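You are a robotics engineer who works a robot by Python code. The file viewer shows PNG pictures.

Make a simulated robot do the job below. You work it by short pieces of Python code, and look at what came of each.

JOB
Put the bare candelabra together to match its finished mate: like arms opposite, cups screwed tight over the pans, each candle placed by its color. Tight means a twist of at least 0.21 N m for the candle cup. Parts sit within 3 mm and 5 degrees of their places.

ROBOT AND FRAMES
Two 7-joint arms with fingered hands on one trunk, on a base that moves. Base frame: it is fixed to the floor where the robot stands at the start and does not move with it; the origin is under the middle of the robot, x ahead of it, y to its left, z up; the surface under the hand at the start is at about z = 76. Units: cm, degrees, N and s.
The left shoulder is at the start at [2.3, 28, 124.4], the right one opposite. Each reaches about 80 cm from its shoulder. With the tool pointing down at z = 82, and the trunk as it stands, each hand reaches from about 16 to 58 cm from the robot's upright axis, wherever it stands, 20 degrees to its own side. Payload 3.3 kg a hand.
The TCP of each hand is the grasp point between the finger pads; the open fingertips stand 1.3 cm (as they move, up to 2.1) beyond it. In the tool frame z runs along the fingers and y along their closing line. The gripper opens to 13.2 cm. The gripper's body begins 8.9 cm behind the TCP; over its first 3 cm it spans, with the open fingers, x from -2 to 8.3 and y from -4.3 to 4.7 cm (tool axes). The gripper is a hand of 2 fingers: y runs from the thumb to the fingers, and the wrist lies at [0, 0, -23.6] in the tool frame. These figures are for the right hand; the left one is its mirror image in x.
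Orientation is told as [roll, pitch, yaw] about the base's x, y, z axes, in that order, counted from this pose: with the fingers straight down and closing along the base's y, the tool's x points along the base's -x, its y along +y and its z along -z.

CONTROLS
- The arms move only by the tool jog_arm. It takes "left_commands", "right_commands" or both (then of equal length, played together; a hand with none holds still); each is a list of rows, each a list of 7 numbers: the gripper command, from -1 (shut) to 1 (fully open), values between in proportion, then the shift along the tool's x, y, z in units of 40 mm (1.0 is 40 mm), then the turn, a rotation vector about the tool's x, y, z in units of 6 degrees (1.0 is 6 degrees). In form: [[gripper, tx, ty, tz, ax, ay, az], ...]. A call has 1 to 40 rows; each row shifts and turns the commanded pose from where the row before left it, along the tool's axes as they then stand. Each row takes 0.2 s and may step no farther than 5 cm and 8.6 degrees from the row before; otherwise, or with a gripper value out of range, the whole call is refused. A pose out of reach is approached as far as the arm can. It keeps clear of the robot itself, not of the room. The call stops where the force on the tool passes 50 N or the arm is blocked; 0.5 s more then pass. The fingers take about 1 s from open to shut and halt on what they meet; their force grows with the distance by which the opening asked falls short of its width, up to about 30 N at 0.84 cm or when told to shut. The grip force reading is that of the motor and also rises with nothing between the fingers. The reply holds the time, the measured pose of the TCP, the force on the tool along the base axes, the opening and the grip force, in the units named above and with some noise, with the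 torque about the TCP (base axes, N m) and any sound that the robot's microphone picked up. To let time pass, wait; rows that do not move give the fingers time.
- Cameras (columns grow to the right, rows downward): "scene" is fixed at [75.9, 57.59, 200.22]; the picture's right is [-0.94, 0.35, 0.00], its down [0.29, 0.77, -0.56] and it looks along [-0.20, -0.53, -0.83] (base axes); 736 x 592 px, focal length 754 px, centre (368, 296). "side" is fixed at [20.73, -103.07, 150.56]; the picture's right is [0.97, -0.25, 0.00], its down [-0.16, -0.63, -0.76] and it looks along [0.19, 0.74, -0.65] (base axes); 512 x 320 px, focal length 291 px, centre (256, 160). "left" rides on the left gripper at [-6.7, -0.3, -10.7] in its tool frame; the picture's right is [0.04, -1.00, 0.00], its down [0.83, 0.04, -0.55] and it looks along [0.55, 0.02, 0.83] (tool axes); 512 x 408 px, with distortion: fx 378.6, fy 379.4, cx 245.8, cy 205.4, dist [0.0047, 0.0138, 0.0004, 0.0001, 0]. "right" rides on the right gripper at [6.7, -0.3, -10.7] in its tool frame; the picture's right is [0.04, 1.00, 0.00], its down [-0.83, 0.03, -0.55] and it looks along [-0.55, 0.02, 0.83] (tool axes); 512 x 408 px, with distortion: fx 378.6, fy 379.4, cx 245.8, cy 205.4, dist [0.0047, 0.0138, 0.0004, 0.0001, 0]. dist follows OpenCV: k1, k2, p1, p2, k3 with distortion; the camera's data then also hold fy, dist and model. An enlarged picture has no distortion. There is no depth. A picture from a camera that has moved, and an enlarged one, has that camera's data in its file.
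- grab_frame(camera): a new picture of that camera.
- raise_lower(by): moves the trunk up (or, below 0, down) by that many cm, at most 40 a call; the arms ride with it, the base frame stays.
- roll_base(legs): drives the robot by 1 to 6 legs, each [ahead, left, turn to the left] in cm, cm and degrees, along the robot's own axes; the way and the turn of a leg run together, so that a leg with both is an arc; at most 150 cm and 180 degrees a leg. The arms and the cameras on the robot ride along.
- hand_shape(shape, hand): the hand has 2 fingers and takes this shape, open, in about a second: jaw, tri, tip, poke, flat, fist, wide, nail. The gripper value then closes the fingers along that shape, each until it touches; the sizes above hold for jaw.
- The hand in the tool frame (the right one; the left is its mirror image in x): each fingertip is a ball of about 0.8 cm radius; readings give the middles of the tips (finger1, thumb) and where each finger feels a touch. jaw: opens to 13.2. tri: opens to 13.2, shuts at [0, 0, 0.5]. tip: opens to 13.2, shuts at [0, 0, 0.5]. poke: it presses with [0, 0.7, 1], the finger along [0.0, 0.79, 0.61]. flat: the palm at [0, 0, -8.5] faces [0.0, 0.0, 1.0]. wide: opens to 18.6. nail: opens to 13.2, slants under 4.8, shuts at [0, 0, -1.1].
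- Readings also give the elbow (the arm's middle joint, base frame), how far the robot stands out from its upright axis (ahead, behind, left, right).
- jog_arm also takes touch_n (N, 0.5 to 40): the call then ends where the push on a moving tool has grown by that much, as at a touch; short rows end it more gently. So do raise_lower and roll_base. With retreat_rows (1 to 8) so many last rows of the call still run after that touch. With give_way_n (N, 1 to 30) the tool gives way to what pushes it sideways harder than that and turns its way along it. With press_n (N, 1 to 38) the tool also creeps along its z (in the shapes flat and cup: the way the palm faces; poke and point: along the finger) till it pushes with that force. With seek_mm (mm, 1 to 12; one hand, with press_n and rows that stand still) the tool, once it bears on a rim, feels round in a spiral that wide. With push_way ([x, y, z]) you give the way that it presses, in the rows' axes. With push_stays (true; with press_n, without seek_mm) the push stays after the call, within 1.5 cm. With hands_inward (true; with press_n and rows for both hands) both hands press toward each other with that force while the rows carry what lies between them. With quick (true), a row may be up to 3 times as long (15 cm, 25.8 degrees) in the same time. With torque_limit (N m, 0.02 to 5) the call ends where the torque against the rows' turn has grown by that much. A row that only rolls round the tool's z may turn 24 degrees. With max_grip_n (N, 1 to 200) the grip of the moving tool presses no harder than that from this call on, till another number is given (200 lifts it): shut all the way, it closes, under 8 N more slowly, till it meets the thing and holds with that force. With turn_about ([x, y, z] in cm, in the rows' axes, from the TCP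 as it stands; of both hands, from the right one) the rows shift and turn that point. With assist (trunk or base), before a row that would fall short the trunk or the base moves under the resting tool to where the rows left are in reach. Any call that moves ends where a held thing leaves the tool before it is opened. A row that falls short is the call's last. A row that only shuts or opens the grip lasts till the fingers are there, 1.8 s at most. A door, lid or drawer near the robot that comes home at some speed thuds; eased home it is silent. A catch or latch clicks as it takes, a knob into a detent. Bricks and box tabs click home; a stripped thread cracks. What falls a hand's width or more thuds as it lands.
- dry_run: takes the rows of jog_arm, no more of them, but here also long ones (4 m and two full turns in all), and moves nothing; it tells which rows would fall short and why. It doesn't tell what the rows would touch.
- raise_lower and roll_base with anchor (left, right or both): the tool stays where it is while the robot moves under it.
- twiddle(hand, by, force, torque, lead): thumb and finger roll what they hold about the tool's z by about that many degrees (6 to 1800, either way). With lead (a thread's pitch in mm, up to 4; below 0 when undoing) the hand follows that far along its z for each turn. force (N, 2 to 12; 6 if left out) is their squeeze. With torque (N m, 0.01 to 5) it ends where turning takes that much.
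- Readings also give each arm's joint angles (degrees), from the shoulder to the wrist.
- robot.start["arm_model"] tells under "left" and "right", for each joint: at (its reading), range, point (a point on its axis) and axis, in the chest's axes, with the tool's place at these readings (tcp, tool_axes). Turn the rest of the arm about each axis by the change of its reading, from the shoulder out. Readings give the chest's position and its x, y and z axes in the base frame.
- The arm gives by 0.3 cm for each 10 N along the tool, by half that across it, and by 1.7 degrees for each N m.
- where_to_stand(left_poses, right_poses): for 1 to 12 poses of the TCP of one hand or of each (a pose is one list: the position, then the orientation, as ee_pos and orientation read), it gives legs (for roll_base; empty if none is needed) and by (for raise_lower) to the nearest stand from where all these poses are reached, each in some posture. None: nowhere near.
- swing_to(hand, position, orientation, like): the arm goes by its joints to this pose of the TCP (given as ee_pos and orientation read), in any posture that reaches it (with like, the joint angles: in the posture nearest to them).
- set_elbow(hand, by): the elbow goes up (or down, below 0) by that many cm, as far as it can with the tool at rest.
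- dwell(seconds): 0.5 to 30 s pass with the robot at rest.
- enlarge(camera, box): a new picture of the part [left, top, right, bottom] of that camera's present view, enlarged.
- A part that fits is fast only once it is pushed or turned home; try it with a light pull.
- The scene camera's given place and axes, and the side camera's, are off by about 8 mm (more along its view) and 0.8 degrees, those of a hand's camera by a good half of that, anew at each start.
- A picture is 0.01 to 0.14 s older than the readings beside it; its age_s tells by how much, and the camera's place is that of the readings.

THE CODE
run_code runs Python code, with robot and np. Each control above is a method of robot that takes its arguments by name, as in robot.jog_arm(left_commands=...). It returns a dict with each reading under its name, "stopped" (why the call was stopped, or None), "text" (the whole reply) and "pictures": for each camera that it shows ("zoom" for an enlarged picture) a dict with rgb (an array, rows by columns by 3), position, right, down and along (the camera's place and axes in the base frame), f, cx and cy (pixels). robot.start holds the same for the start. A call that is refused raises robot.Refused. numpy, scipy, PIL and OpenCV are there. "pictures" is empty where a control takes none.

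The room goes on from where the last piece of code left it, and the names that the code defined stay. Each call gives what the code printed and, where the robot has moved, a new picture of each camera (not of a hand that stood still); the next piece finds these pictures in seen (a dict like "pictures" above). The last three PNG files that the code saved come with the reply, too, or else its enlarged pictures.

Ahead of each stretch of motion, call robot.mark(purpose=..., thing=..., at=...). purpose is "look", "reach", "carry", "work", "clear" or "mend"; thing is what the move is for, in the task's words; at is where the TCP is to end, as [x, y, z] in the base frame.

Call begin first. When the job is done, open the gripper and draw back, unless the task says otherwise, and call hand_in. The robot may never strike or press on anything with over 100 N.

Request:
begin()

```text
The code runs in /workdir/runs/start0.
t: 0.0
left_ee_pos: [33.52, 8.82, 113.99]
left_orientation: [0.0, 0.1, 0.2]
left_force: [0.8, 0.1, 0.4]
left_wrist_torque: [-0.03, 0.0, 0.0]
left_opening: 13.18
left_gripper_force: 0.1
left_shape: jaw
left_fingertips: [[0.02, 7.39, 0.47], [0.05, -7.56, 0.49]]
left_joint angles: [144.4, 4.5, -115.4, 100.8, -58.5, 48.5, -81.9]
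left_elbow: [20.35, 27.4, 147.29]
right_ee_pos: [34.92, -21.47, 113.8]
right_orientation: [0.1, 0.0, -0.1]
right_force: [-0.6, -0.3, -0.2]
right_wrist_torque: [0.0, -0.03, 0.01]
right_opening: 13.18
right_gripper_force: 0.0
right_shape: jaw
right_fingertips: [[-0.03, 7.38, 0.51], [-0.04, -7.41, 0.57]]
right_joint angles: [140.0, 25.6, -112.8, 108.2, -77.0, 41.4, 78.5]
right_elbow: [21.0, -38.29, 144.51]
trunk travel left (down, up): [-52.5, 23.6]
robot x, y, heading: [0.13, 0.25, 0.0]
stands out: [42.6, 28.0, 34.5, 44.9]
chest position: [0.71, -0.15, 124.27]
chest axes: [[0.9998, 0.0, -0.018], [0.0, 1.0, 0.0007], [0.018, -0.0007, 0.9998]]
at 0 s; pictures: scene, right, left, side
```

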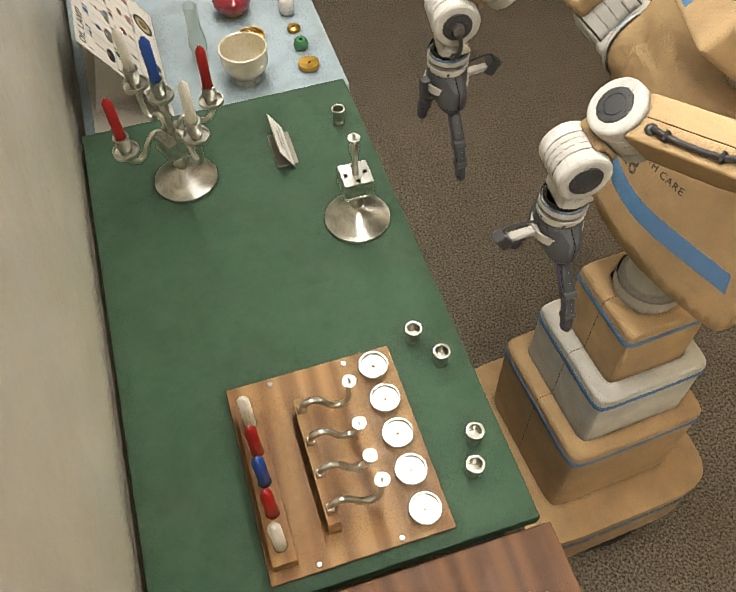

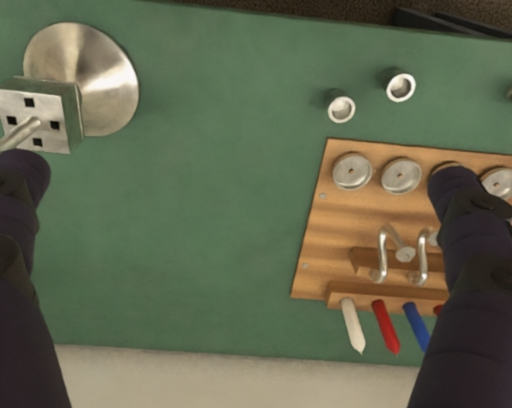

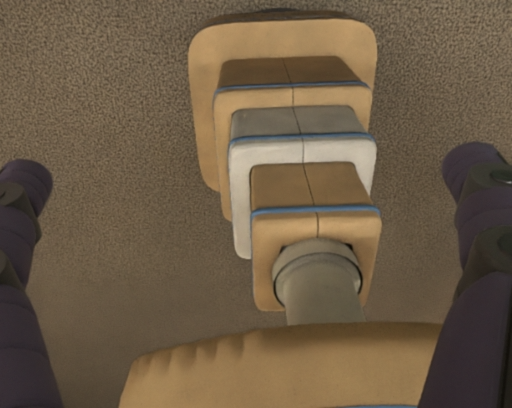

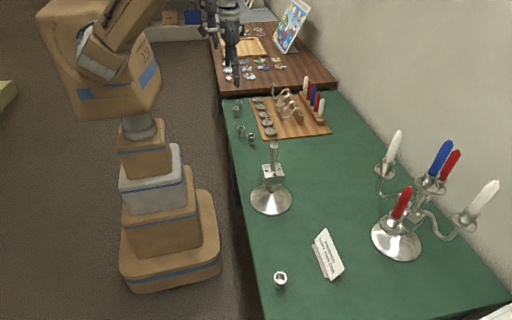

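```python
import numpy as np, cv2, json
from PIL import Image
print(robot.start.keys())
print(robot.start['arm_model'])
for k,v in robot.start['pictures'].items():
    print(k,{a:b for a,b in v.items() if a!='rgb'})
def save(p,name):
    Image.fromarray(np.asarray(p['rgb']).astype(np.uint8)).save(name)
Z={}
def zoom(cam,box,name):
    r=robot.enlarge(camera=cam,box=box)
    p=r['pictures']['zoom']; Z[name]=p
    save(p,name+'.png')
    print(name,p['rgb'].shape,{a:b for a,b in p.items() if a!='rgb'})
    return p
zoom('scene',[80,10,280,210],'s_mate')
zoom('scene',[290,90,420,250],'s_bare')
zoom('scene',[220,310,500,590],'s_board')
```

```text
dict_keys(['stopped', 'text', 't', 'left_ee_pos', 'left_orientation', 'left_force', 'left_wrist_torque', 'left_opening', 'left_gripper_force', 'left_shape', 'left_fingertips', 'left_joint angles', 'left_elbow', 'right_ee_pos', 'right_orientation', 'right_force', 'right_wrist_torque', 'right_opening', 'right_gripper_force', 'right_shape', 'right_fingertips', 'right_joint angles', 'right_elbow', 'trunk travel left (down, up)', 'robot x, y, heading', 'stands out', 'chest position', 'chest axes', 'pictures', 'arm_model'])
{'left': {'at': [144.4, 4.45, -115.43, 100.82, -58.5, 48.53, -81.9], 'range': [[-66.0, 170.0], [-23.0, 147.0], [-147.0, 147.0], [2.0, 144.0], [-84.0, 84.0], [-115.0, 115.0], [-172.0, 172.0]], 'point': [[1.58, 21.5, 0.08], [1.59, 28.11, 0.07], [6.63, 28.79, 7.17], [19.51, 27.83, 23.19], [26.77, 9.77, 18.61], [32.12, 9.02, 14.03], [32.23, 9.02, 8.53]], 'axis': [[0.0, -1.0, 0.0007], [-0.8151, 0.0004, 0.5794], [-0.5776, -0.0782, -0.8125], [0.7168, 0.4277, -0.5507], [-0.6407, 0.0923, -0.7622], [0.1399, 0.9902, 0.0023], [-0.0198, 0.0005, 0.9998]], 'slides': [False, False, False, False, False, False, False], 'tcp': [32.59,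 9.01, -9.6], 'tool_axes': [[-0.9998, -0.0009, -0.0198], [-0.0009, 1.0, -0.0005], [0.0198, -0.0005, -0.9998]]}, 'right': {'at': [140.04, 25.62, -112.8, 108.2, -76.97, 41.39, 78.45], 'range': [[-66.0, 170.0], [-23.0, 147.0], [-147.0, 147.0], [2.0, 144.0], [-84.0, 84.0], [-115.0, 115.0], [-172.0, 172.0]], 'point': [[1.58, -21.33, 0.11], [1.58, -27.94, 0.11], [6.62, -31.71, 6.17], [19.95, -38.16, 20.46], [28.82, -20.28, 19.18], [33.52, -21.22, 13.97], [33.63, -21.22, 8.47]], 'axis': [[0.0, -1.0, 0.0007], [0.7686, -0.0004, -0.6397], [0.5768, -0.432, 0.6933], [-0.6014, 0.3498, 0.7183], [0.7206, -0.1508, 0.6768], [0.2006, 0.9797, 0.0047], [0.0214, 0.0004, -0.9998]], 'slides': [False, False, False, False, False, False, False], 'tcp': [34.02, -21.21, -9.66], 'tool_axes': [[-0.9998, 0.0005, -0.0214], [0.0004, 1.0, 0.0004], [0.0214, 0.0004, -0.9998]]}}
scene {'position': array([ 75.9 ,  57.59, 200.22]), 'right': array([-0.9352,  0.3542,  0.    ]), 'down': array([ 0.2929,  0.7735, -0.5621]), 'along': array([-0.1991, -0.5256, -0.8271]), 'f': 754.1, 'cx': 368.0, 'cy': 296.0, 'age_s': 0.072}
right {'position': array([ 28.26, -21.66, 124.48]), 'right': array([-0.0398,  0.9992,  0.0017]), 'down': array([0.8324, 0.0322, 0.5533]), 'along': array([ 0.5529,  0.0234, -0.8329]), 'f': 378.6, 'cx': 245.8, 'cy': 205.4, 'fy': 379.4, 'dist': array([0.0047, 0.0138, 0.0004, 0.0001, 0.    ]), 'model': 'radial', 'age_s': 0.042}
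left {'position': array([ 40.19,   8.65, 124.62]), 'right': array([-0.0398, -0.9992, -0.0018]), 'down': array([-0.8314,  0.0321,  0.5547]), 'along': array([-0.5543,  0.0237, -0.832 ]), 'f': 378.6, 'cx': 245.8, 'cy': 205.4, 'fy': 379.4, 'dist': array([0.0047, 0.0138, 0.0004, 0.0001, 0.    ]), 'model': 'radial', 'age_s': 0.05}
side {'position': array([  20.73, -103.07,  150.56]), 'right': array([ 0.9676, -0.2524,  0.    ]), 'down': array([-0.1641, -0.6291, -0.7598]), 'along': array([ 0.1917,  0.7352, -0.6502]), 'f': 290.6, 'cx': 256.0, 'cy': 160.0, 'age_s': 0.079}
s_mate (592, 736, 3) {'position': array([ 75.9 ,  57.59, 200.22]), 'right': array([-0.9352,  0.3542,  0.    ]), 'down': array([ 0.2929,  0.7735, -0.5621]), 'along': array([-0.1991, -0.5256, -0.8271]), 'f': 2232.2, 'cx': 924.5, 'cy': 846.6, 'age_s': 0.072}
s_bare (592, 736, 3) {'position': array([ 75.9 ,  57.59, 200.22]), 'right': array([-0.9352,  0.3542,  0.    ]), 'down': array([ 0.2929,  0.7735, -0.5621]), 'along': array([-0.1991, -0.5256, -0.8271]), 'f': 2790.3, 'cx': 416.1, 'cy': 762.2, 'age_s': 0.072}
s_board (592, 736, 3) {'position': array([ 75.9 ,  57.59, 200.22]), 'right': array([-0.9352,  0.3542,  0.    ]), 'down': array([ 0.2929,  0.7735, -0.5621]), 'along': array([-0.1991, -0.5256, -0.8271]), 'f': 1594.5, 'cx': 384.9, 'cy': -29.6, 'age_s': 0.072}
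at 0 s; pictures: s_mate.png, s_bare.png, s_board.png
```

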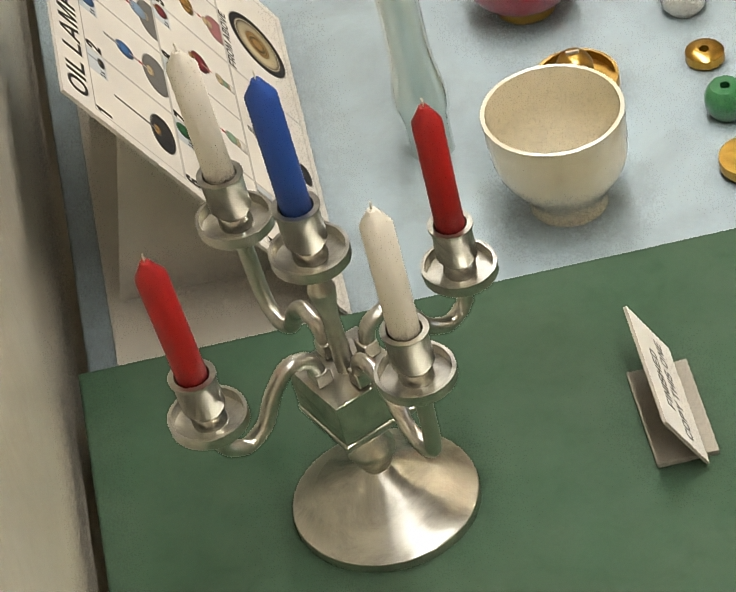

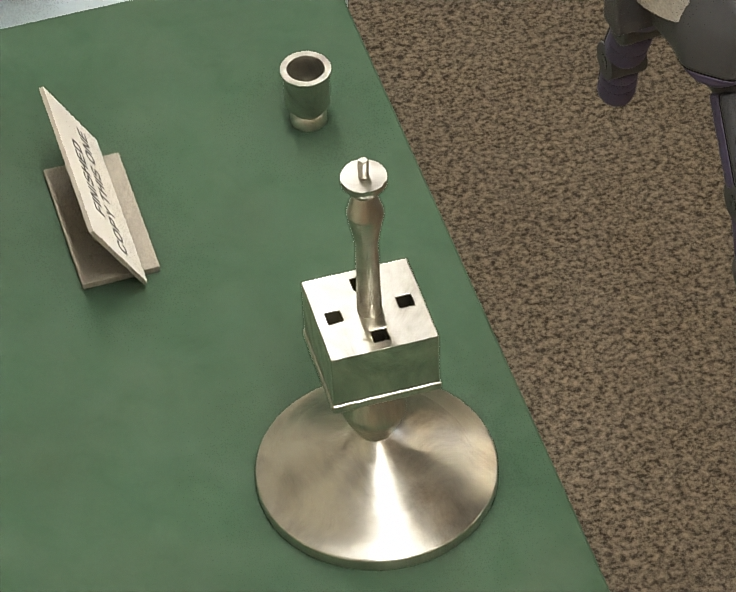

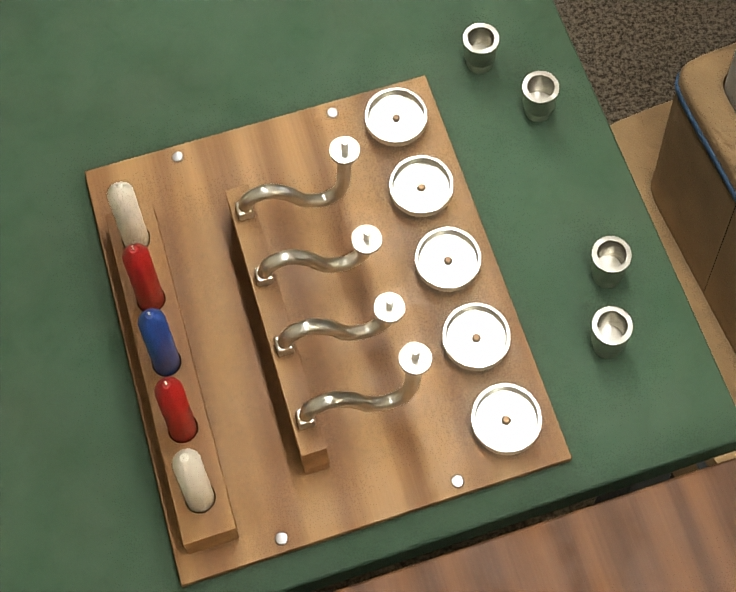

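```python
zoom('side',[355,115,510,270],'d_mate')
zoom('side',[225,130,325,220],'d_bare')
zoom('side',[225,70,340,150],'d_board')
```

```text
d_mate (320, 512, 3) {'position': array([  20.73, -103.07,  150.56]), 'right': array([ 0.9676, -0.2524,  0.    ]), 'down': array([-0.1641, -0.6291, -0.7598]), 'along': array([ 0.1917,  0.7352, -0.6502]), 'f': 600.0, 'cx': -16.5, 'cy': 92.9, 'age_s': 0.079}
d_bare (320, 512, 3) {'position': array([  20.73, -103.07,  150.56]), 'right': array([ 0.9676, -0.2524,  0.    ]), 'down': array([-0.1641, -0.6291, -0.7598]), 'along': array([ 0.1917,  0.7352, -0.6502]), 'f': 1033.3, 'cx': 188.4, 'cy': 106.7, 'age_s': 0.079}
d_board (320, 512, 3) {'position': array([  20.73, -103.07,  150.56]), 'right': array([ 0.9676, -0.2524,  0.    ]), 'down': array([-0.1641, -0.6291, -0.7598]), 'along': array([ 0.1917,  0.7352, -0.6502]), 'f': 1162.5, 'cx': 150.0, 'cy': 360.0, 'age_s': 0.079}
at 0 s; pictures: d_mate.png, d_bare.png, d_board.png
```

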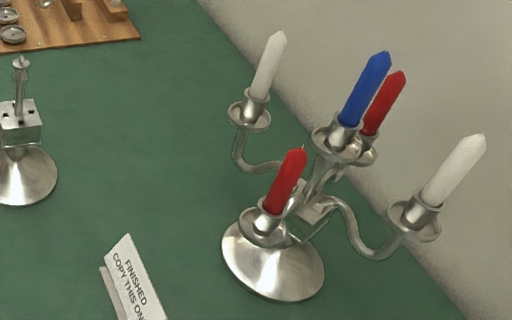

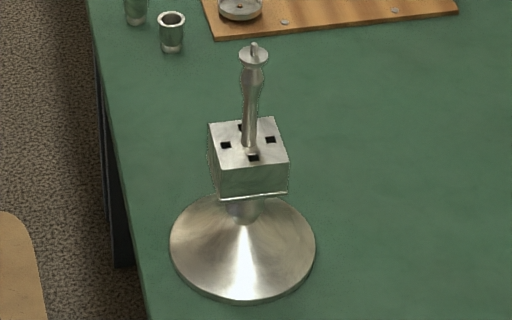

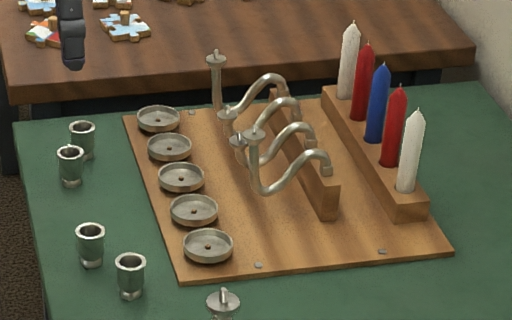

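```python
zoom('scene',[285,360,408,460],'s_arm12')
zoom('scene',[295,435,418,535],'s_arm34')
zoom('side',[255,78,340,131],'d_arms')
```

```text
s_arm12 (592, 736, 3) {'position': array([ 75.9 ,  57.59, 200.22]), 'right': array([-0.9352,  0.3542,  0.    ]), 'down': array([ 0.2929,  0.7735, -0.5621]), 'along': array([-0.1991, -0.5256, -0.8271]), 'f': 4464.5, 'cx': 495.3, 'cy': -378.9, 'age_s': 0.072}
s_arm34 (592, 736, 3) {'position': array([ 75.9 ,  57.59, 200.22]), 'right': array([-0.9352,  0.3542,  0.    ]), 'down': array([ 0.2929,  0.7735, -0.5621]), 'along': array([-0.1991, -0.5256, -0.8271]), 'f': 4464.5, 'cx': 436.1, 'cy': -822.9, 'age_s': 0.072}
d_arms (320, 512, 3) {'position': array([  20.73, -103.07,  150.56]), 'right': array([ 0.9676, -0.2524,  0.    ]), 'down': array([-0.1641, -0.6291, -0.7598]), 'along': array([ 0.1917,  0.7352, -0.6502]), 'f': 1750.6, 'cx': 6.0, 'cy': 494.3, 'age_s': 0.079}
at 0 s; pictures: s_arm12.png, s_arm34.png, d_arms.png
```

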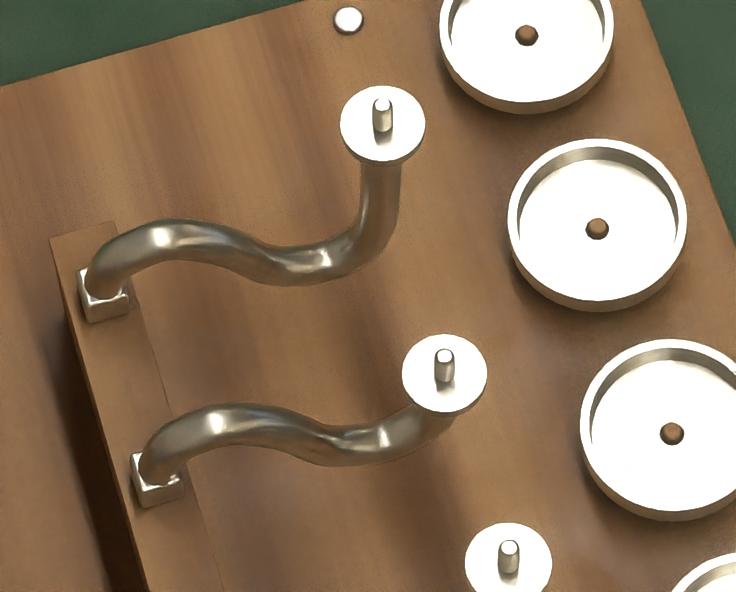

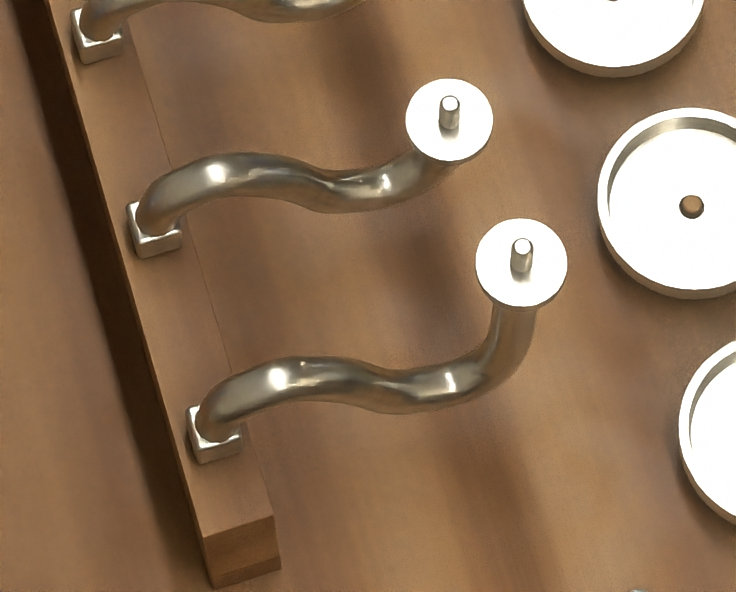

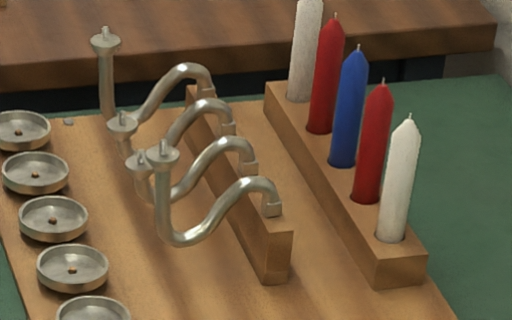

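```python
zoom('right',[0,10,160,170],'r_bare')
zoom('right',[300,50,450,200],'r_cups')
zoom('right',[320,200,470,360],'r_arms')
```

```text
r_bare (410, 512, 3) {'position': array([ 28.26, -21.66, 124.48]), 'right': array([-0.0398,  0.9992,  0.0017]), 'down': array([0.8324, 0.0322, 0.5533]), 'along': array([ 0.5529,  0.0234, -0.8329]), 'f': 973.4, 'cx': 680.6, 'cy': 500.1, 'age_s': 0.042}
r_cups (410, 512, 3) {'position': array([ 28.26, -21.66, 124.48]), 'right': array([-0.0398,  0.9992,  0.0017]), 'down': array([0.8324, 0.0322, 0.5533]), 'along': array([ 0.5529,  0.0234, -0.8329]), 'f': 1037.4, 'cx': -97.3, 'cy': 424.4, 'age_s': 0.042}
r_arms (410, 512, 3) {'position': array([ 28.26, -21.66, 124.48]), 'right': array([-0.0398,  0.9992,  0.0017]), 'down': array([0.8324, 0.0322, 0.5533]), 'along': array([ 0.5529,  0.0234, -0.8329]), 'f': 972.9, 'cx': -126.3, 'cy': 13.8, 'age_s': 0.042}
at 0 s; pictures: r_bare.png, r_cups.png, r_arms.png
```

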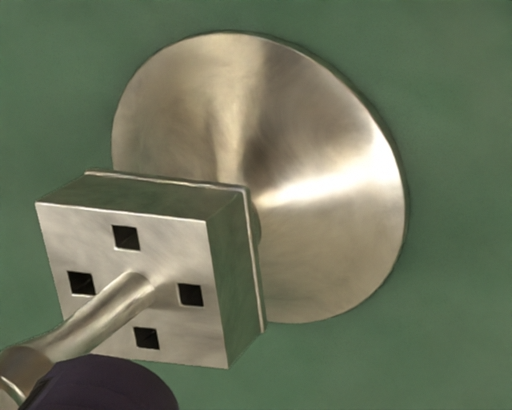

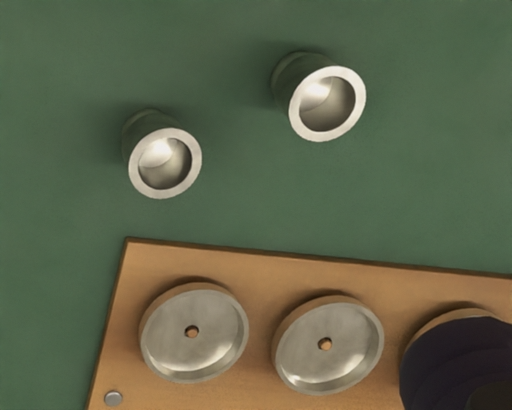

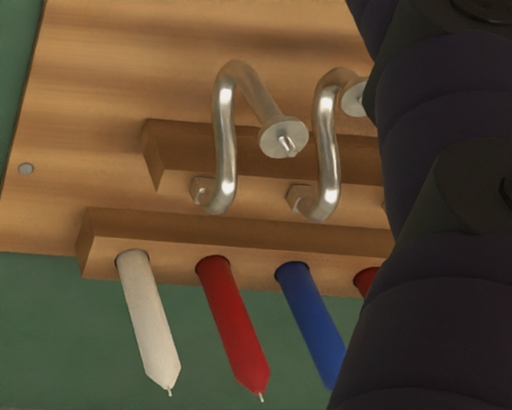

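```python
def ray(p,u,v):
    if 'dist' in p:
        K=np.array([[p['f'],0,p['cx']],[0,p.get('fy',p['f']),p['cy']],[0,0,1]])
        xy=cv2.undistortPoints(np.array([[[u,v]]],float),K,np.asarray(p['dist']))[0,0]
    else:
        xy=((u-p['cx'])/p['f'],(v-p['cy'])/p['f'])
    d=xy[0]*np.asarray(p['right'])+xy[1]*np.asarray(p['down'])+np.asarray(p['along'])
    return np.asarray(p['position'],float),d/np.linalg.norm(d)
def onz(p,u,v,z):
    o,d=ray(p,u,v); return o+d*(z-o[2])/d[2]
def tri(*obs):
    A=np.zeros((3,3));b=np.zeros(3);R=[]
    for p,u,v in obs:
        o,d=ray(p,u,v);M=np.eye(3)-np.outer(d,d);A+=M;b+=M@o;R.append((o,M))
    x=np.linalg.solve(A,b)
    return x,[round(float(np.linalg.norm(M@(x-o))),2) for o,M in R]
def proj(p,X):
    X=np.asarray(X,float)-p['position']
    z=X@p['along'];x=X@p['right']/z;y=X@p['down']/z
    if 'dist' in p:
        k1,k2,p1,p2,k3=p['dist'];r2=x*x+y*y;k=1+k1*r2+k2*r2*r2+k3*r2**3
        x,y=x*k+2*p1*x*y+p2*(r2+2*x*x),y*k+p1*(r2+2*y*y)+2*p2*x*y
    return np.stack([p['cx']+p['f']*x,p['cy']+p.get('fy',p['f'])*y],-1)
np.set_printoptions(precision=2,suppress=True,linewidth=150)
zoom('scene',[295,125,418,225],'s_hub')
zoom('side',[232,135,317,188],'d_hub')
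zoom('right',[0,80,86,160],'r_hub')
```

```text
s_hub (592, 736, 3) {'position': array([ 75.9 ,  57.59, 200.22]), 'right': array([-0.94,  0.35,  0.  ]), 'down': array([ 0.29,  0.77, -0.56]), 'along': array([-0.2 , -0.53, -0.83]), 'f': 4464.5, 'cx': 436.1, 'cy': 1012.3, 'age_s': 0.072}
d_hub (320, 512, 3) {'position': array([  20.73, -103.07,  150.56]), 'right': array([ 0.97, -0.25,  0.  ]), 'down': array([-0.16, -0.63, -0.76]), 'along': array([ 0.19,  0.74, -0.65]), 'f': 1750.6, 'cx': 144.6, 'cy': 151.0, 'age_s': 0.079}
r_hub (410, 512, 3) {'position': array([ 28.26, -21.66, 124.48]), 'right': array([-0.04,  1.  ,  0.  ]), 'down': array([0.83, 0.03, 0.55]), 'along': array([ 0.55,  0.02, -0.83]), 'f': 1945.8, 'cx': 1294.7, 'cy': 641.7, 'age_s': 0.042}
at 0 s; pictures: s_hub.png, d_hub.png, r_hub.png
```

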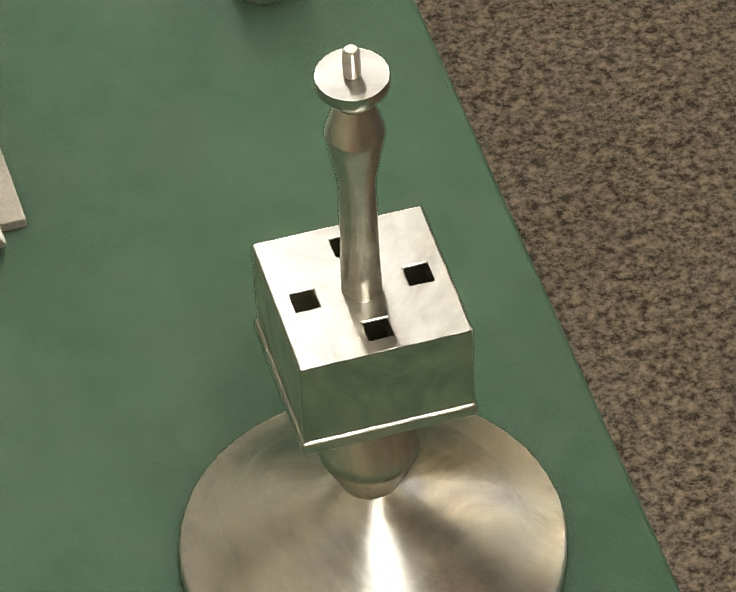

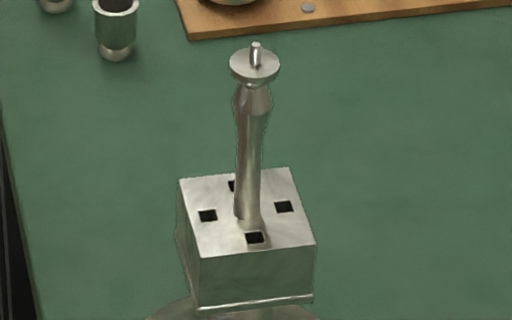

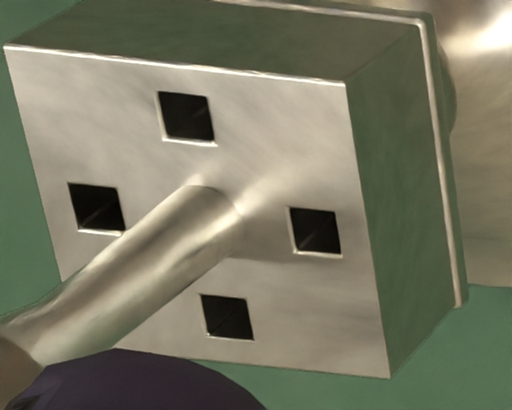

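```python
zoom('scene',[100,85,223,185],'s_mate2')
zoom('side',[365,185,485,260],'d_mate2')
zoom('side',[238,255,323,308],'d_cup5')
```

```text
s_mate2 (592, 736, 3) {'position': array([ 75.9 ,  57.59, 200.22]), 'right': array([-0.94,  0.35,  0.  ]), 'down': array([ 0.29,  0.77, -0.56]), 'along': array([-0.2 , -0.53, -0.83]), 'f': 4464.5, 'cx': 1590.5, 'cy': 1249.1, 'age_s': 0.072}
d_mate2 (320, 512, 3) {'position': array([  20.73, -103.07,  150.56]), 'right': array([ 0.97, -0.25,  0.  ]), 'down': array([-0.16, -0.63, -0.76]), 'along': array([ 0.19,  0.74, -0.65]), 'f': 1240.0, 'cx': -465.1, 'cy': -106.7, 'age_s': 0.079}
d_cup5 (320, 512, 3) {'position': array([  20.73, -103.07,  150.56]), 'right': array([ 0.97, -0.25,  0.  ]), 'down': array([-0.16, -0.63, -0.76]), 'along': array([ 0.19,  0.74, -0.65]), 'f': 1750.6, 'cx': 108.4, 'cy': -571.9, 'age_s': 0.079}
at 0 s; pictures: s_mate2.png, d_mate2.png, d_cup5.png
```

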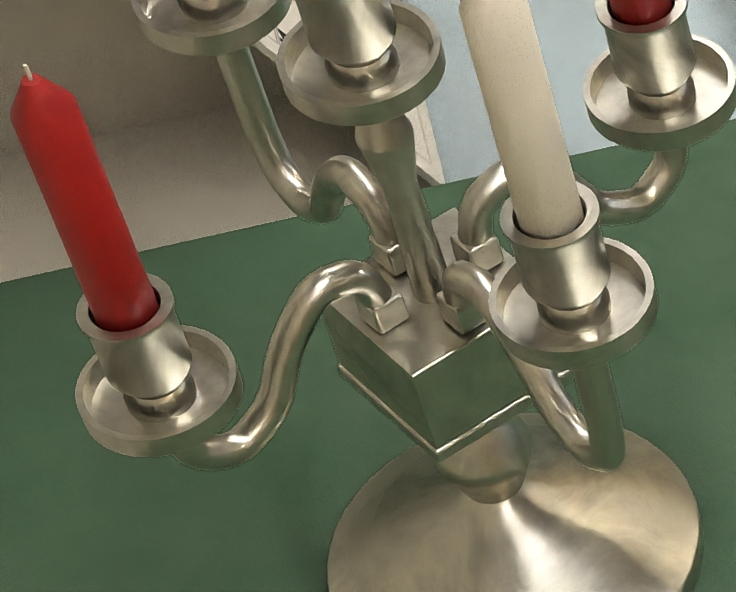

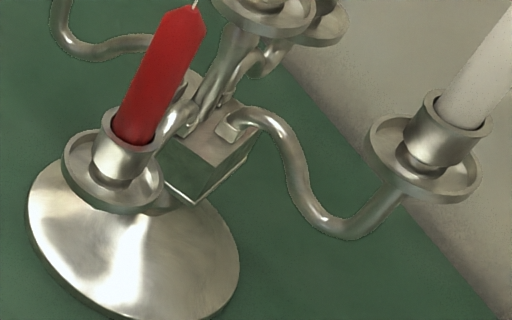

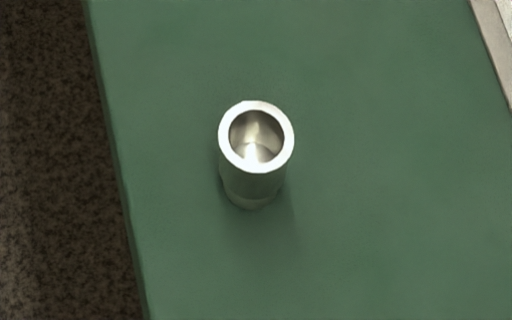

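```python
from scipy.optimize import least_squares
from scipy.spatial.transform import Rotation as Rot
OBS={
'hub+-':[('s_hub',253,245),('d_hub',315,244)],
'hub--':[('s_hub',420,206),('d_hub',201,258),('r_hub',4,45)],
'hub-+':[('s_hub',472,330),('d_hub',179,179),('r_hub',345,82)],
'hub++':[('s_hub',301,370),('d_hub',289,167),('r_hub',390,378)],
'h+x':[('s_hub',304,300),('d_hub',283,207),('r_hub',227,317)],
'h-x':[('s_hub',418,273),('d_hub',207,216),('r_hub',186,118)],
'h+y':[('s_hub',377,328),('r_hub',315,232)],
'h-y':[('d_hub',254,238),('r_hub',96,208)],
'stud0':[('s_hub',351,49),('d_hub',256,45)],
'disc0':[('s_hub',352,76),('d_hub',254.5,63.5)],
'a1tip':[('s_arm12',382,104),('d_arms',163,141),('r_arms',292,153)],
'a2tip':[('s_arm12',444,356),('d_arms',141,151)],
'a3tip':[('s_arm34',449,103),('d_arms',121,111)],
'a4tip':[('s_arm34',522,246),('d_arms',105,28)],
'a1disc':[('s_arm12',382.5,124),('d_arms',163,154),('r_arms',284.5,139)],
'a2disc':[('s_arm12',444.5,373.5),('d_arms',141,162)],
'a3disc':[('s_arm34',449,120),('d_arms',122,122)],
'a4disc':[('s_arm34',521,263),('d_arms',105,39)],
'scr1':[('s_board',332,112),('d_board',258,265),('r_cups',113,398)],
'scr2':[('s_board',178,156),('d_board',381,251),('r_arms',26,169)],
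'scr3':[('s_board',458,481),('d_board',191,113)],
'bc1':[('s_board',425,76),('d_board',181,281),('r_cups',127,241)],
'bc2':[('s_board',86,171),('d_board',454,253)],
'bc3':[('s_board',570,459),('d_board',122,115)],
'pan1':[('s_board',396,118),('d_board',208,246.5),('r_cups',192,331.5)],
'pan2':[('s_board',421,187.5),('d_board',194,211.5),('r_cups',325,344)],
'pan3':[('s_board',448,261),('d_arms',52.5,220)],
'pan4':[('s_board',476,338),('d_arms',35,174.5)],
'pan5':[('s_board',506,420),('d_arms',18.5,132)],
'cup1':[('s_board',481,39),('d_board',130,262),('r_cups',165,162)],
'cup2':[('s_board',540,87),('d_board',90,231),('r_cups',327,103)],
'cup3':[('s_board',611,252),('d_board',71,152)],
'cup4':[('s_board',611,323),('d_board',82,126)],
'cup5':[('s_bare',306,68),('d_cup5',256,136)],
'c1wick':[('d_arms',410,114),('r_arms',168,396)],
'c2wick':[('d_arms',383,79),('r_arms',263,401)],
'mW1':[('s_mate',371,204),('d_mate',281,30)],
'mR1':[('s_mate',143,255),('d_mate',403,68)],
'mB':[('s_mate',254,73),('d_mate',387,49)],
'mR2':[('s_mate',422,98),('d_mate',303,145)],
'mW2':[('s_mate',175,46),('d_mate',484,132)],
}
for k,o in OBS.items():
    print(k,*tri(*[(Z[n],u,v) for n,u,v in o]))
```

```text
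hub+- [ 44.52 -43.85  90.3 ] [0.41, 0.41]
hub-- [ 38.86 -43.45  90.54] [0.61, 0.32, 0.35]
hub-+ [ 39.29 -37.6   90.59] [0.68, 0.37, 0.36]
hub++ [ 45.1  -38.07  90.5 ] [0.65, 0.38, 0.32]
h+x [ 43.92 -40.91  90.49] [0.59, 0.32, 0.33]
h-x [ 40.01 -40.61  90.56] [0.62, 0.31, 0.38]
h+y [ 41.93 -38.27  91.29] [0.38, 0.38]
h-y [ 42.11 -42.94  90.47] [0.07, 0.07]
stud0 [ 41.93 -40.83 101.01] [0.41, 0.41]
disc0 [ 41.92 -40.79  99.89] [0.41, 0.41]
a1tip [58.7   0.45 89.1 ] [1.03, 0.49, 0.69]
a2tip [59.06  6.93 85.01] [0.76, 0.76]
a3tip [59.4  12.95 85.16] [0.74, 0.74]
a4tip [59.7  18.85 89.27] [0.8, 0.8]
a1disc [58.75  0.49 88.02] [1.06, 0.52, 0.7]
a2disc [59.11  7.   84.03] [0.78, 0.78]
a3disc [59.48 13.01 84.17] [0.8, 0.8]
a4disc [59.75 18.93 88.3 ] [0.81, 0.81]
scr1 [56.8  -8.64 77.68] [1.03, 0.44, 0.7]
scr2 [70.59 -9.43 77.57] [1.03, 0.41, 0.72]
scr3 [58.75 25.48 77.71] [0.91, 0.91]
bc1 [47.95 -9.22 77.58] [1.16, 0.62, 0.73]
bc2 [ 78.33 -10.71  76.91] [0.71, 0.71]
bc3 [50.07 27.06 77.84] [0.87, 0.87]
pan1 [52.08 -5.53 78.77] [1.11, 0.51, 0.74]
pan2 [52.55  1.41 78.68] [1.16, 0.52, 0.8]
pan3 [52.82  8.95 78.83] [0.81, 0.81]
pan4 [53.26 15.87 78.89] [0.86, 0.86]
pan5 [53.7  22.81 78.95] [0.91, 0.91]
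cup1 [42.7  -9.07 80.94] [1.06, 0.44, 0.74]
cup2 [39.91 -2.7  80.98] [1.09, 0.47, 0.78]
cup3 [40.85 13.92 81.31] [0.89, 0.89]
cup4 [43.38 19.39 81.37] [0.84, 0.84]
cup5 [ 35.44 -69.56  80.97] [0.35, 0.35]
c1wick [76.09 -3.01 90.76] [0.15, 0.15]
c2wick [76.56  2.59 90.6 ] [0.14, 0.14]
mW1 [ 69.05 -55.47 110.37] [0.14, 0.14]
mR1 [ 83.1  -61.17 106.2 ] [0.24, 0.24]
mB [ 73.27 -65.39 113.9 ] [0.09, 0.09]
mR2 [ 63.23 -69.45 106.48] [0.1, 0.1]
mW2 [ 77.42 -75.21 110.26] [0.15, 0.15]
at 0 s; pictures: none, as the robot has not moved
```

```python
def camname(n): return {'s':'scene','d':'side','r':'right','l':'left'}[n[0]]
CORR={'scene':np.zeros(6),'side':np.zeros(6),'right':np.zeros(6),'left':np.zeros(6)}
def corr(p,c):
    # c: shift (cm) and rotation (deg) in the camera's own axes
    R=np.stack([p['right'],p['down'],p['along']],1).astype(float)
    U,_,Vt=np.linalg.svd(R);R=U@Vt
    R2=R@Rot.from_rotvec(np.radians(c[3:6])).as_matrix()
    q=dict(p);q['position']=np.asarray(p['position'])+R@c[:3];q['right'],q['down'],q['along']=R2.T
    return q
def C(n): return corr(Z[n],CORR[camname(n)])
SIG={'scene':[.6,.6,1.0,.6,.6,.6],'side':[.6,.6,1.0,.6,.6,.6],'right':[.3,.3,.5,.35,.35,.35],'left':[.3,.3,.5,.35,.35,.35]}
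def bundle(OBS,extra=None,verbose=True):
    keys=[k for k in OBS if len(OBS[k])>=2]
    cams=['scene','side','right','left']
    x0=np.concatenate([CORR[c] for c in cams]+[tri(*[(C(n),u,v) for n,u,v in OBS[k]])[0] for k in keys])
    def f(x,rep=False):
        cc={c:x[6*i:6*i+6] for i,c in enumerate(cams)}
        P={k:x[24+3*i:27+3*i] for i,k in enumerate(keys)}
        cache={}
        r=[cc[c]/SIG[c] for c in cams]
        for k in keys:
            for n,u,v in OBS[k]:
                if n not in cache: cache[n]=corr(Z[n],cc[camname(n)])
                e=(proj(cache[n],P[k])-[u,v])
                if rep and np.abs(e).max()>2: print('  res',k,n,e)
                r.append(e/1.0)
        if extra: r.append(np.array(extra(P),float))
        if rep: return cc,P
        return np.concatenate(r)
    s=least_squares(f,x0,loss='soft_l1',f_scale=2)
    cc,P=f(s.x,True)
    CORR.update(cc)
    if verbose:
        print(cc)
    return P
def ex(P):
    r=[]
    def same(ks,s=0.03):
        z=np.array([P[k][2] for k in ks]); r.extend((z-z.mean())/s)
    same(['cup1','cup2','cup3','cup4','cup5']);same(['pan1','pan2','pan3','pan4','pan5']);same(['hub+-','hub--','hub-+','hub++','h+x','h-x','h+y','h-y'])
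    same(['scr1','scr2','scr3']);same(['a1disc','a4disc']);same(['a2disc','a3disc']);same(['mW1','mW2'],.1);same(['mR1','mR2'],.1)
    c=np.mean([P[k] for k in ['h+x','h-x','h+y','h-y']],0)
    r.extend((P['disc0'][:2]-c[:2])/0.03)
    return r
P=bundle(OBS,ex)
for k,v in P.items(): print(k,v)
```

```text
{'scene': array([-0.06, -0.24,  0.65, -0.15, -0.59,  0.8 ]), 'side': array([ 0.28,  0.17, -0.85, -0.45, -0.04, -0.39]), 'right': array([ 0.19, -0.02, -0.03,  0.31, -0.13, -0.03]), 'left': array([ 0.,  0.,  0.,  0.,  0., -0.])}
hub+- [ 45.15 -44.55  89.61]
hub-- [ 39.27 -44.13  89.61]
hub-+ [ 39.71 -38.19  89.61]
hub++ [ 45.6  -38.65  89.61]
h+x [ 44.41 -41.53  89.61]
h-x [ 40.47 -41.24  89.62]
h+y [ 42.6  -39.42  89.61]
h-y [ 42.28 -43.39  89.61]
stud0 [ 42.44 -41.4  100.38]
disc0 [ 42.44 -41.39  99.24]
a1tip [59.22  0.21 88.39]
a2tip [59.73  6.18 84.14]
a3tip [60.1  12.19 84.25]
a4tip [60.32 18.13 88.34]
a1disc [59.27  0.26 87.3 ]
a2disc [59.77  6.27 83.19]
a3disc [60.15 12.25 83.21]
a4disc [60.38 18.2  87.32]
scr1 [57.42 -8.97 76.72]
scr2 [71.32 -9.81 76.72]
scr3 [59.48 24.76 76.71]
bc1 [48.44 -9.56 76.48]
bc2 [ 79.16 -11.56  76.36]
bc3 [50.76 26.34 76.59]
pan1 [52.64 -5.82 77.79]
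pan2 [53.09  1.14 77.78]
pan3 [53.51  8.2  77.79]
pan4 [53.95 15.12 77.79]
pan5 [54.38 22.08 77.79]
cup1 [43.17 -9.36 80.01]
cup2 [40.33 -2.93 80.01]
cup3 [41.42 13.2  80.02]
cup4 [43.98 18.66 80.03]
cup5 [ 36.09 -70.49  80.02]
c1wick [76.68 -2.64 89.72]
c2wick [77.14  3.06 89.54]
mW1 [ 69.58 -56.08 110.28]
mR1 [ 83.63 -61.87 106.27]
mB [ 73.74 -66.02 113.92]
mR2 [ 63.8  -70.13 106.3 ]
mW2 [ 77.9  -75.94 110.32]
at 0 s; pictures: none, as the robot has not moved
```

```python
def rect(p,o,ex_,ey_,rx,ry,s=50,grid=True):
    # image of the plane o + a*ex + b*ey ; b upward
    a=np.arange(rx[0],rx[1],1/s);b=np.arange(ry[1],ry[0],-1/s)
    A,B=np.meshgrid(a,b)
    X=np.asarray(o)+A[...,None]*np.asarray(ex_)+B[...,None]*np.asarray(ey_)
    uv=proj(p,X.reshape(-1,3)).reshape(A.shape+(2,)).astype(np.float32)
    im=cv2.remap(np.asarray(p['rgb']).astype(np.uint8),uv[...,0],uv[...,1],cv2.INTER_CUBIC)
    if grid:
        g=im.copy()
        for i in range(int(np.ceil(rx[0])),int(np.floor(rx[1]))+1):
            x=int(round((i-rx[0])*s));cv2.line(g,(x,0),(x,im.shape[0]),(0,255,255),1);cv2.putText(im,str(i),(x+2,12),0,0.4,(255,255,0),1);cv2.putText(g,str(i),(x+2,12),0,0.4,(255,255,0),1)
        for j in range(int(np.ceil(ry[0])),int(np.floor(ry[1]))+1):
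            y=int(round((ry[1]-j)*s));cv2.line(g,(0,y),(im.shape[1],y),(0,255,255),1);cv2.putText(im,str(j),(2,y-2),0,0.4,(255,255,0),1);cv2.putText(g,str(j),(2,y-2),0,0.4,(255,255,0),1)
        im=cv2.addWeighted(im,0.65,g,0.35,0)
    return im
def sv(im,name): Image.fromarray(im).save(name+'.png')
by=np.radians(-3.55);bx=np.array([np.cos(by),np.sin(by),0]);byv=np.array([-np.sin(by),np.cos(by),0]);ez=np.array([0,0,1.])
o=P['a1disc'].copy();o[2]=0
sv(rect(C('d_arms'),o,bx,ez,(-3,12),(76,91)),'rect1')
sv(rect(C('s_arm12'),o,bx,ez,(-3,12),(76,91)),'rect2')
o=P['a2disc'].copy();o[2]=0
sv(rect(C('s_arm12'),o,bx,ez,(-3,12),(76,91)),'rect3')
```

```text
at 0 s; pictures: rect1.png, rect2.png, rect3.png
```

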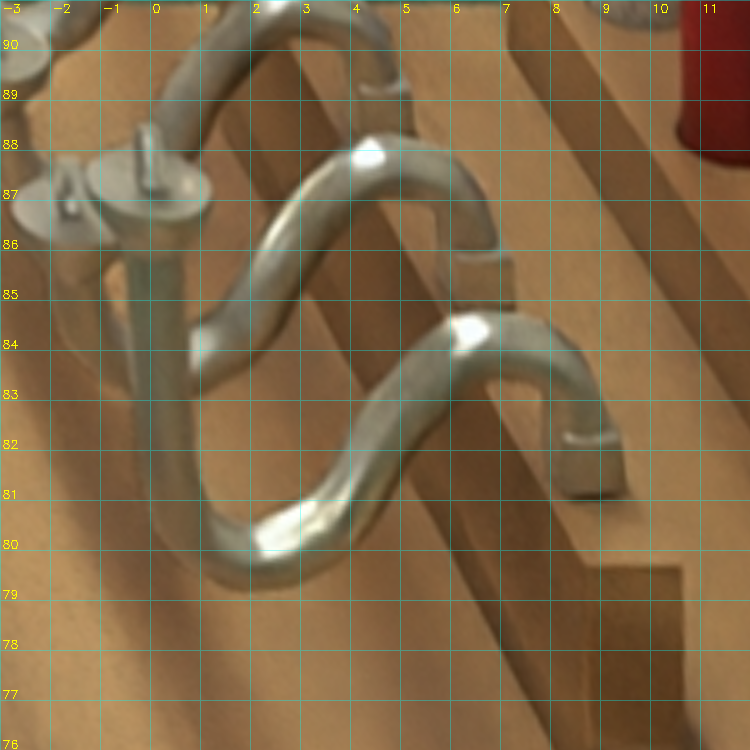

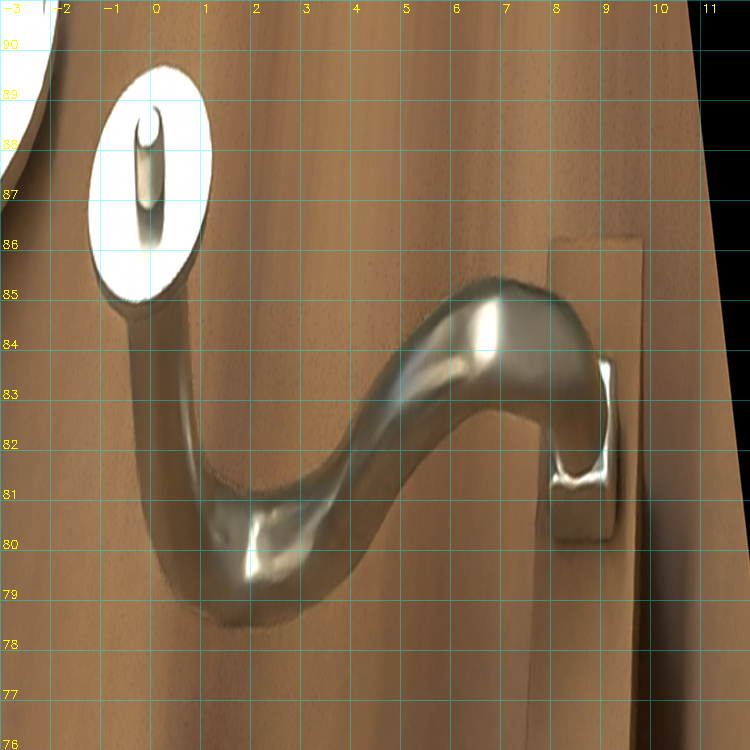

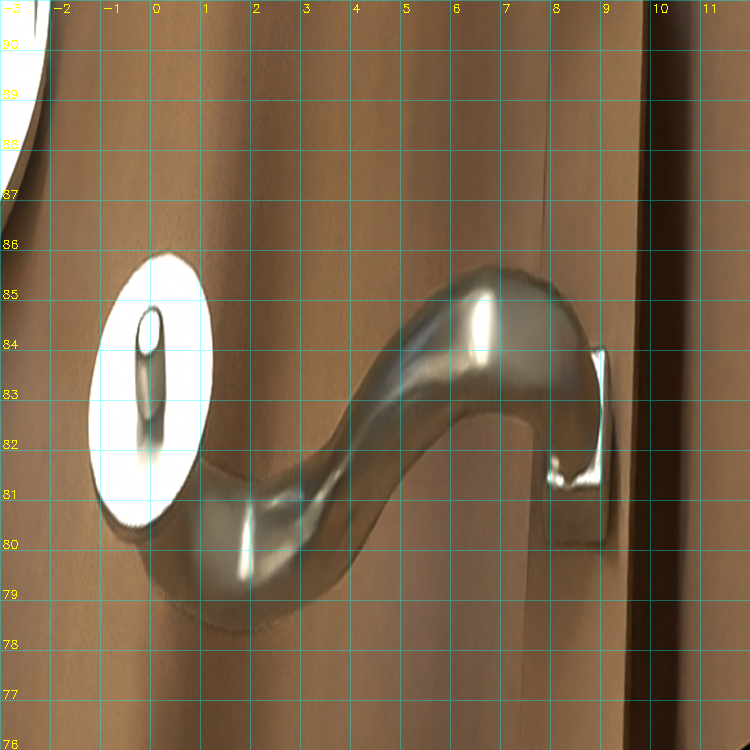

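```python
zoom('scene',[390,0,640,200],'s_hands')
zoom('side',[100,140,340,300],'d_base')
zoom('scene',[450,300,736,592],'s_base')
```

```text
s_hands (592, 736, 3) {'position': array([ 75.9 ,  57.59, 200.22]), 'right': array([-0.94,  0.35,  0.  ]), 'down': array([ 0.29,  0.77, -0.56]), 'along': array([-0.2 , -0.53, -0.83]), 'f': 2220.2, 'cx': -64.8, 'cy': 871.4, 'age_s': 0.072}
d_base (320, 512, 3) {'position': array([  20.73, -103.07,  150.56]), 'right': array([ 0.97, -0.25,  0.  ]), 'down': array([-0.16, -0.63, -0.76]), 'along': array([ 0.19,  0.74, -0.65]), 'f': 581.3, 'cx': 328.0, 'cy': 40.0, 'age_s': 0.079}
s_base (592, 736, 3) {'position': array([ 75.9 ,  57.59, 200.22]), 'right': array([-0.94,  0.35,  0.  ]), 'down': array([ 0.29,  0.77, -0.56]), 'along': array([-0.2 , -0.53, -0.83]), 'f': 1528.9, 'cx': -10.1, 'cy': -8.1, 'age_s': 0.072}
at 0 s; pictures: s_hands.png, d_base.png, s_base.png
```

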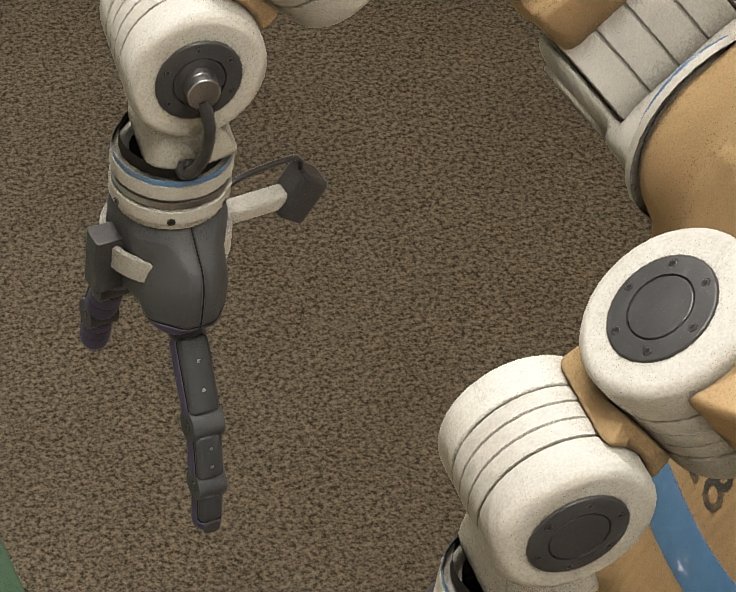

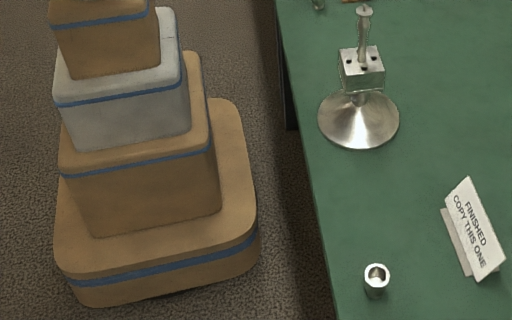

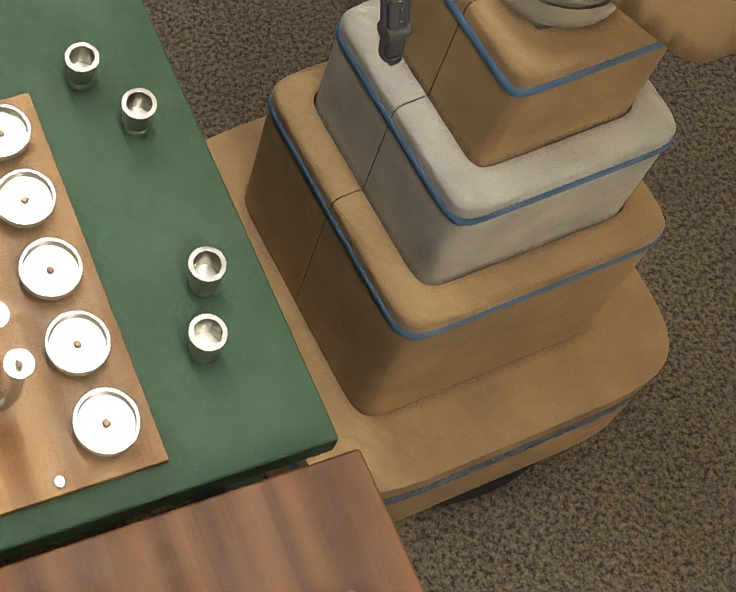

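```python
for k in ['scene','side','right','left']: Z[{'scene':'s0','side':'d0','right':'r0','left':'l0'}[k]]=robot.start['pictures'][k]
print('leg',onz(C('d_base'),286,128,0),onz(C('d_base'),298,129,0),onz(C('r0'),397,8,0),onz(C('r0'),393,25,0))
for u,v in [(337,442),(140,0),(205,140)]: print('edge',onz(C('s_base'),u,v,75.8))
for u,v in [(275,0),(340,318)]: print('edge',onz(C('d_base'),u,v,75.8))
for u,v in [(350,85),(83,137),(146,590)]: print('corner',onz(C('s0'),u,v,75.8))
print('box1 top',tri((C('s_base'),275,85),(C('d_base'),210,140)))
print('box2 top',tri((C('s_base'),340,18),(C('d_base'),180,80)))
print('box1 top -x+y',tri((C('s_base'),405,325),(C('d_base'),198,53)))
zoom('right',[380,0,512,100],'r_leg')
zoom('side',[200,80,280,230],'d_leg')
```

```text
leg [39.54 23.83  0.  ] [43.37 22.42  0.  ] [39.33 23.11  0.  ] [43.82 23.1   0.  ]
edge [37.15 29.8  75.8 ]
edge [ 34.27 -15.6   75.8 ]
edge [35.08  0.69 75.8 ]
edge [34.77 -4.8  75.8 ]
edge [ 30.69 -72.76  75.8 ]
corner [ 29.17 -81.72  75.8 ]
corner [ 93.24 -88.32  75.8 ]
corner [100.21  17.41  75.8 ]
box1 top (array([ 15.84, -15.63,  47.78]), [0.49, 0.49])
box2 top (array([ 12.25, -12.36,  64.56]), [0.29, 0.29])
box1 top -x+y (array([15.93, 15.12, 47.11]), [0.18, 0.18])
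r_leg (410, 512, 3) {'position': array([ 28.26, -21.66, 124.48]), 'right': array([-0.04,  1.  ,  0.  ]), 'down': array([0.83, 0.03, 0.55]), 'along': array([ 0.55,  0.02, -0.83]), 'f': 1482.9, 'cx': -523.5, 'cy': 809.3, 'age_s': 0.042}
d_leg (320, 512, 3) {'position': array([  20.73, -103.07,  150.56]), 'right': array([ 0.97, -0.25,  0.  ]), 'down': array([-0.16, -0.63, -0.76]), 'along': array([ 0.19,  0.74, -0.65]), 'f': 620.0, 'cx': 290.1, 'cy': 170.7, 'age_s': 0.079}
at 0 s; pictures: r_leg.png, d_leg.png
```

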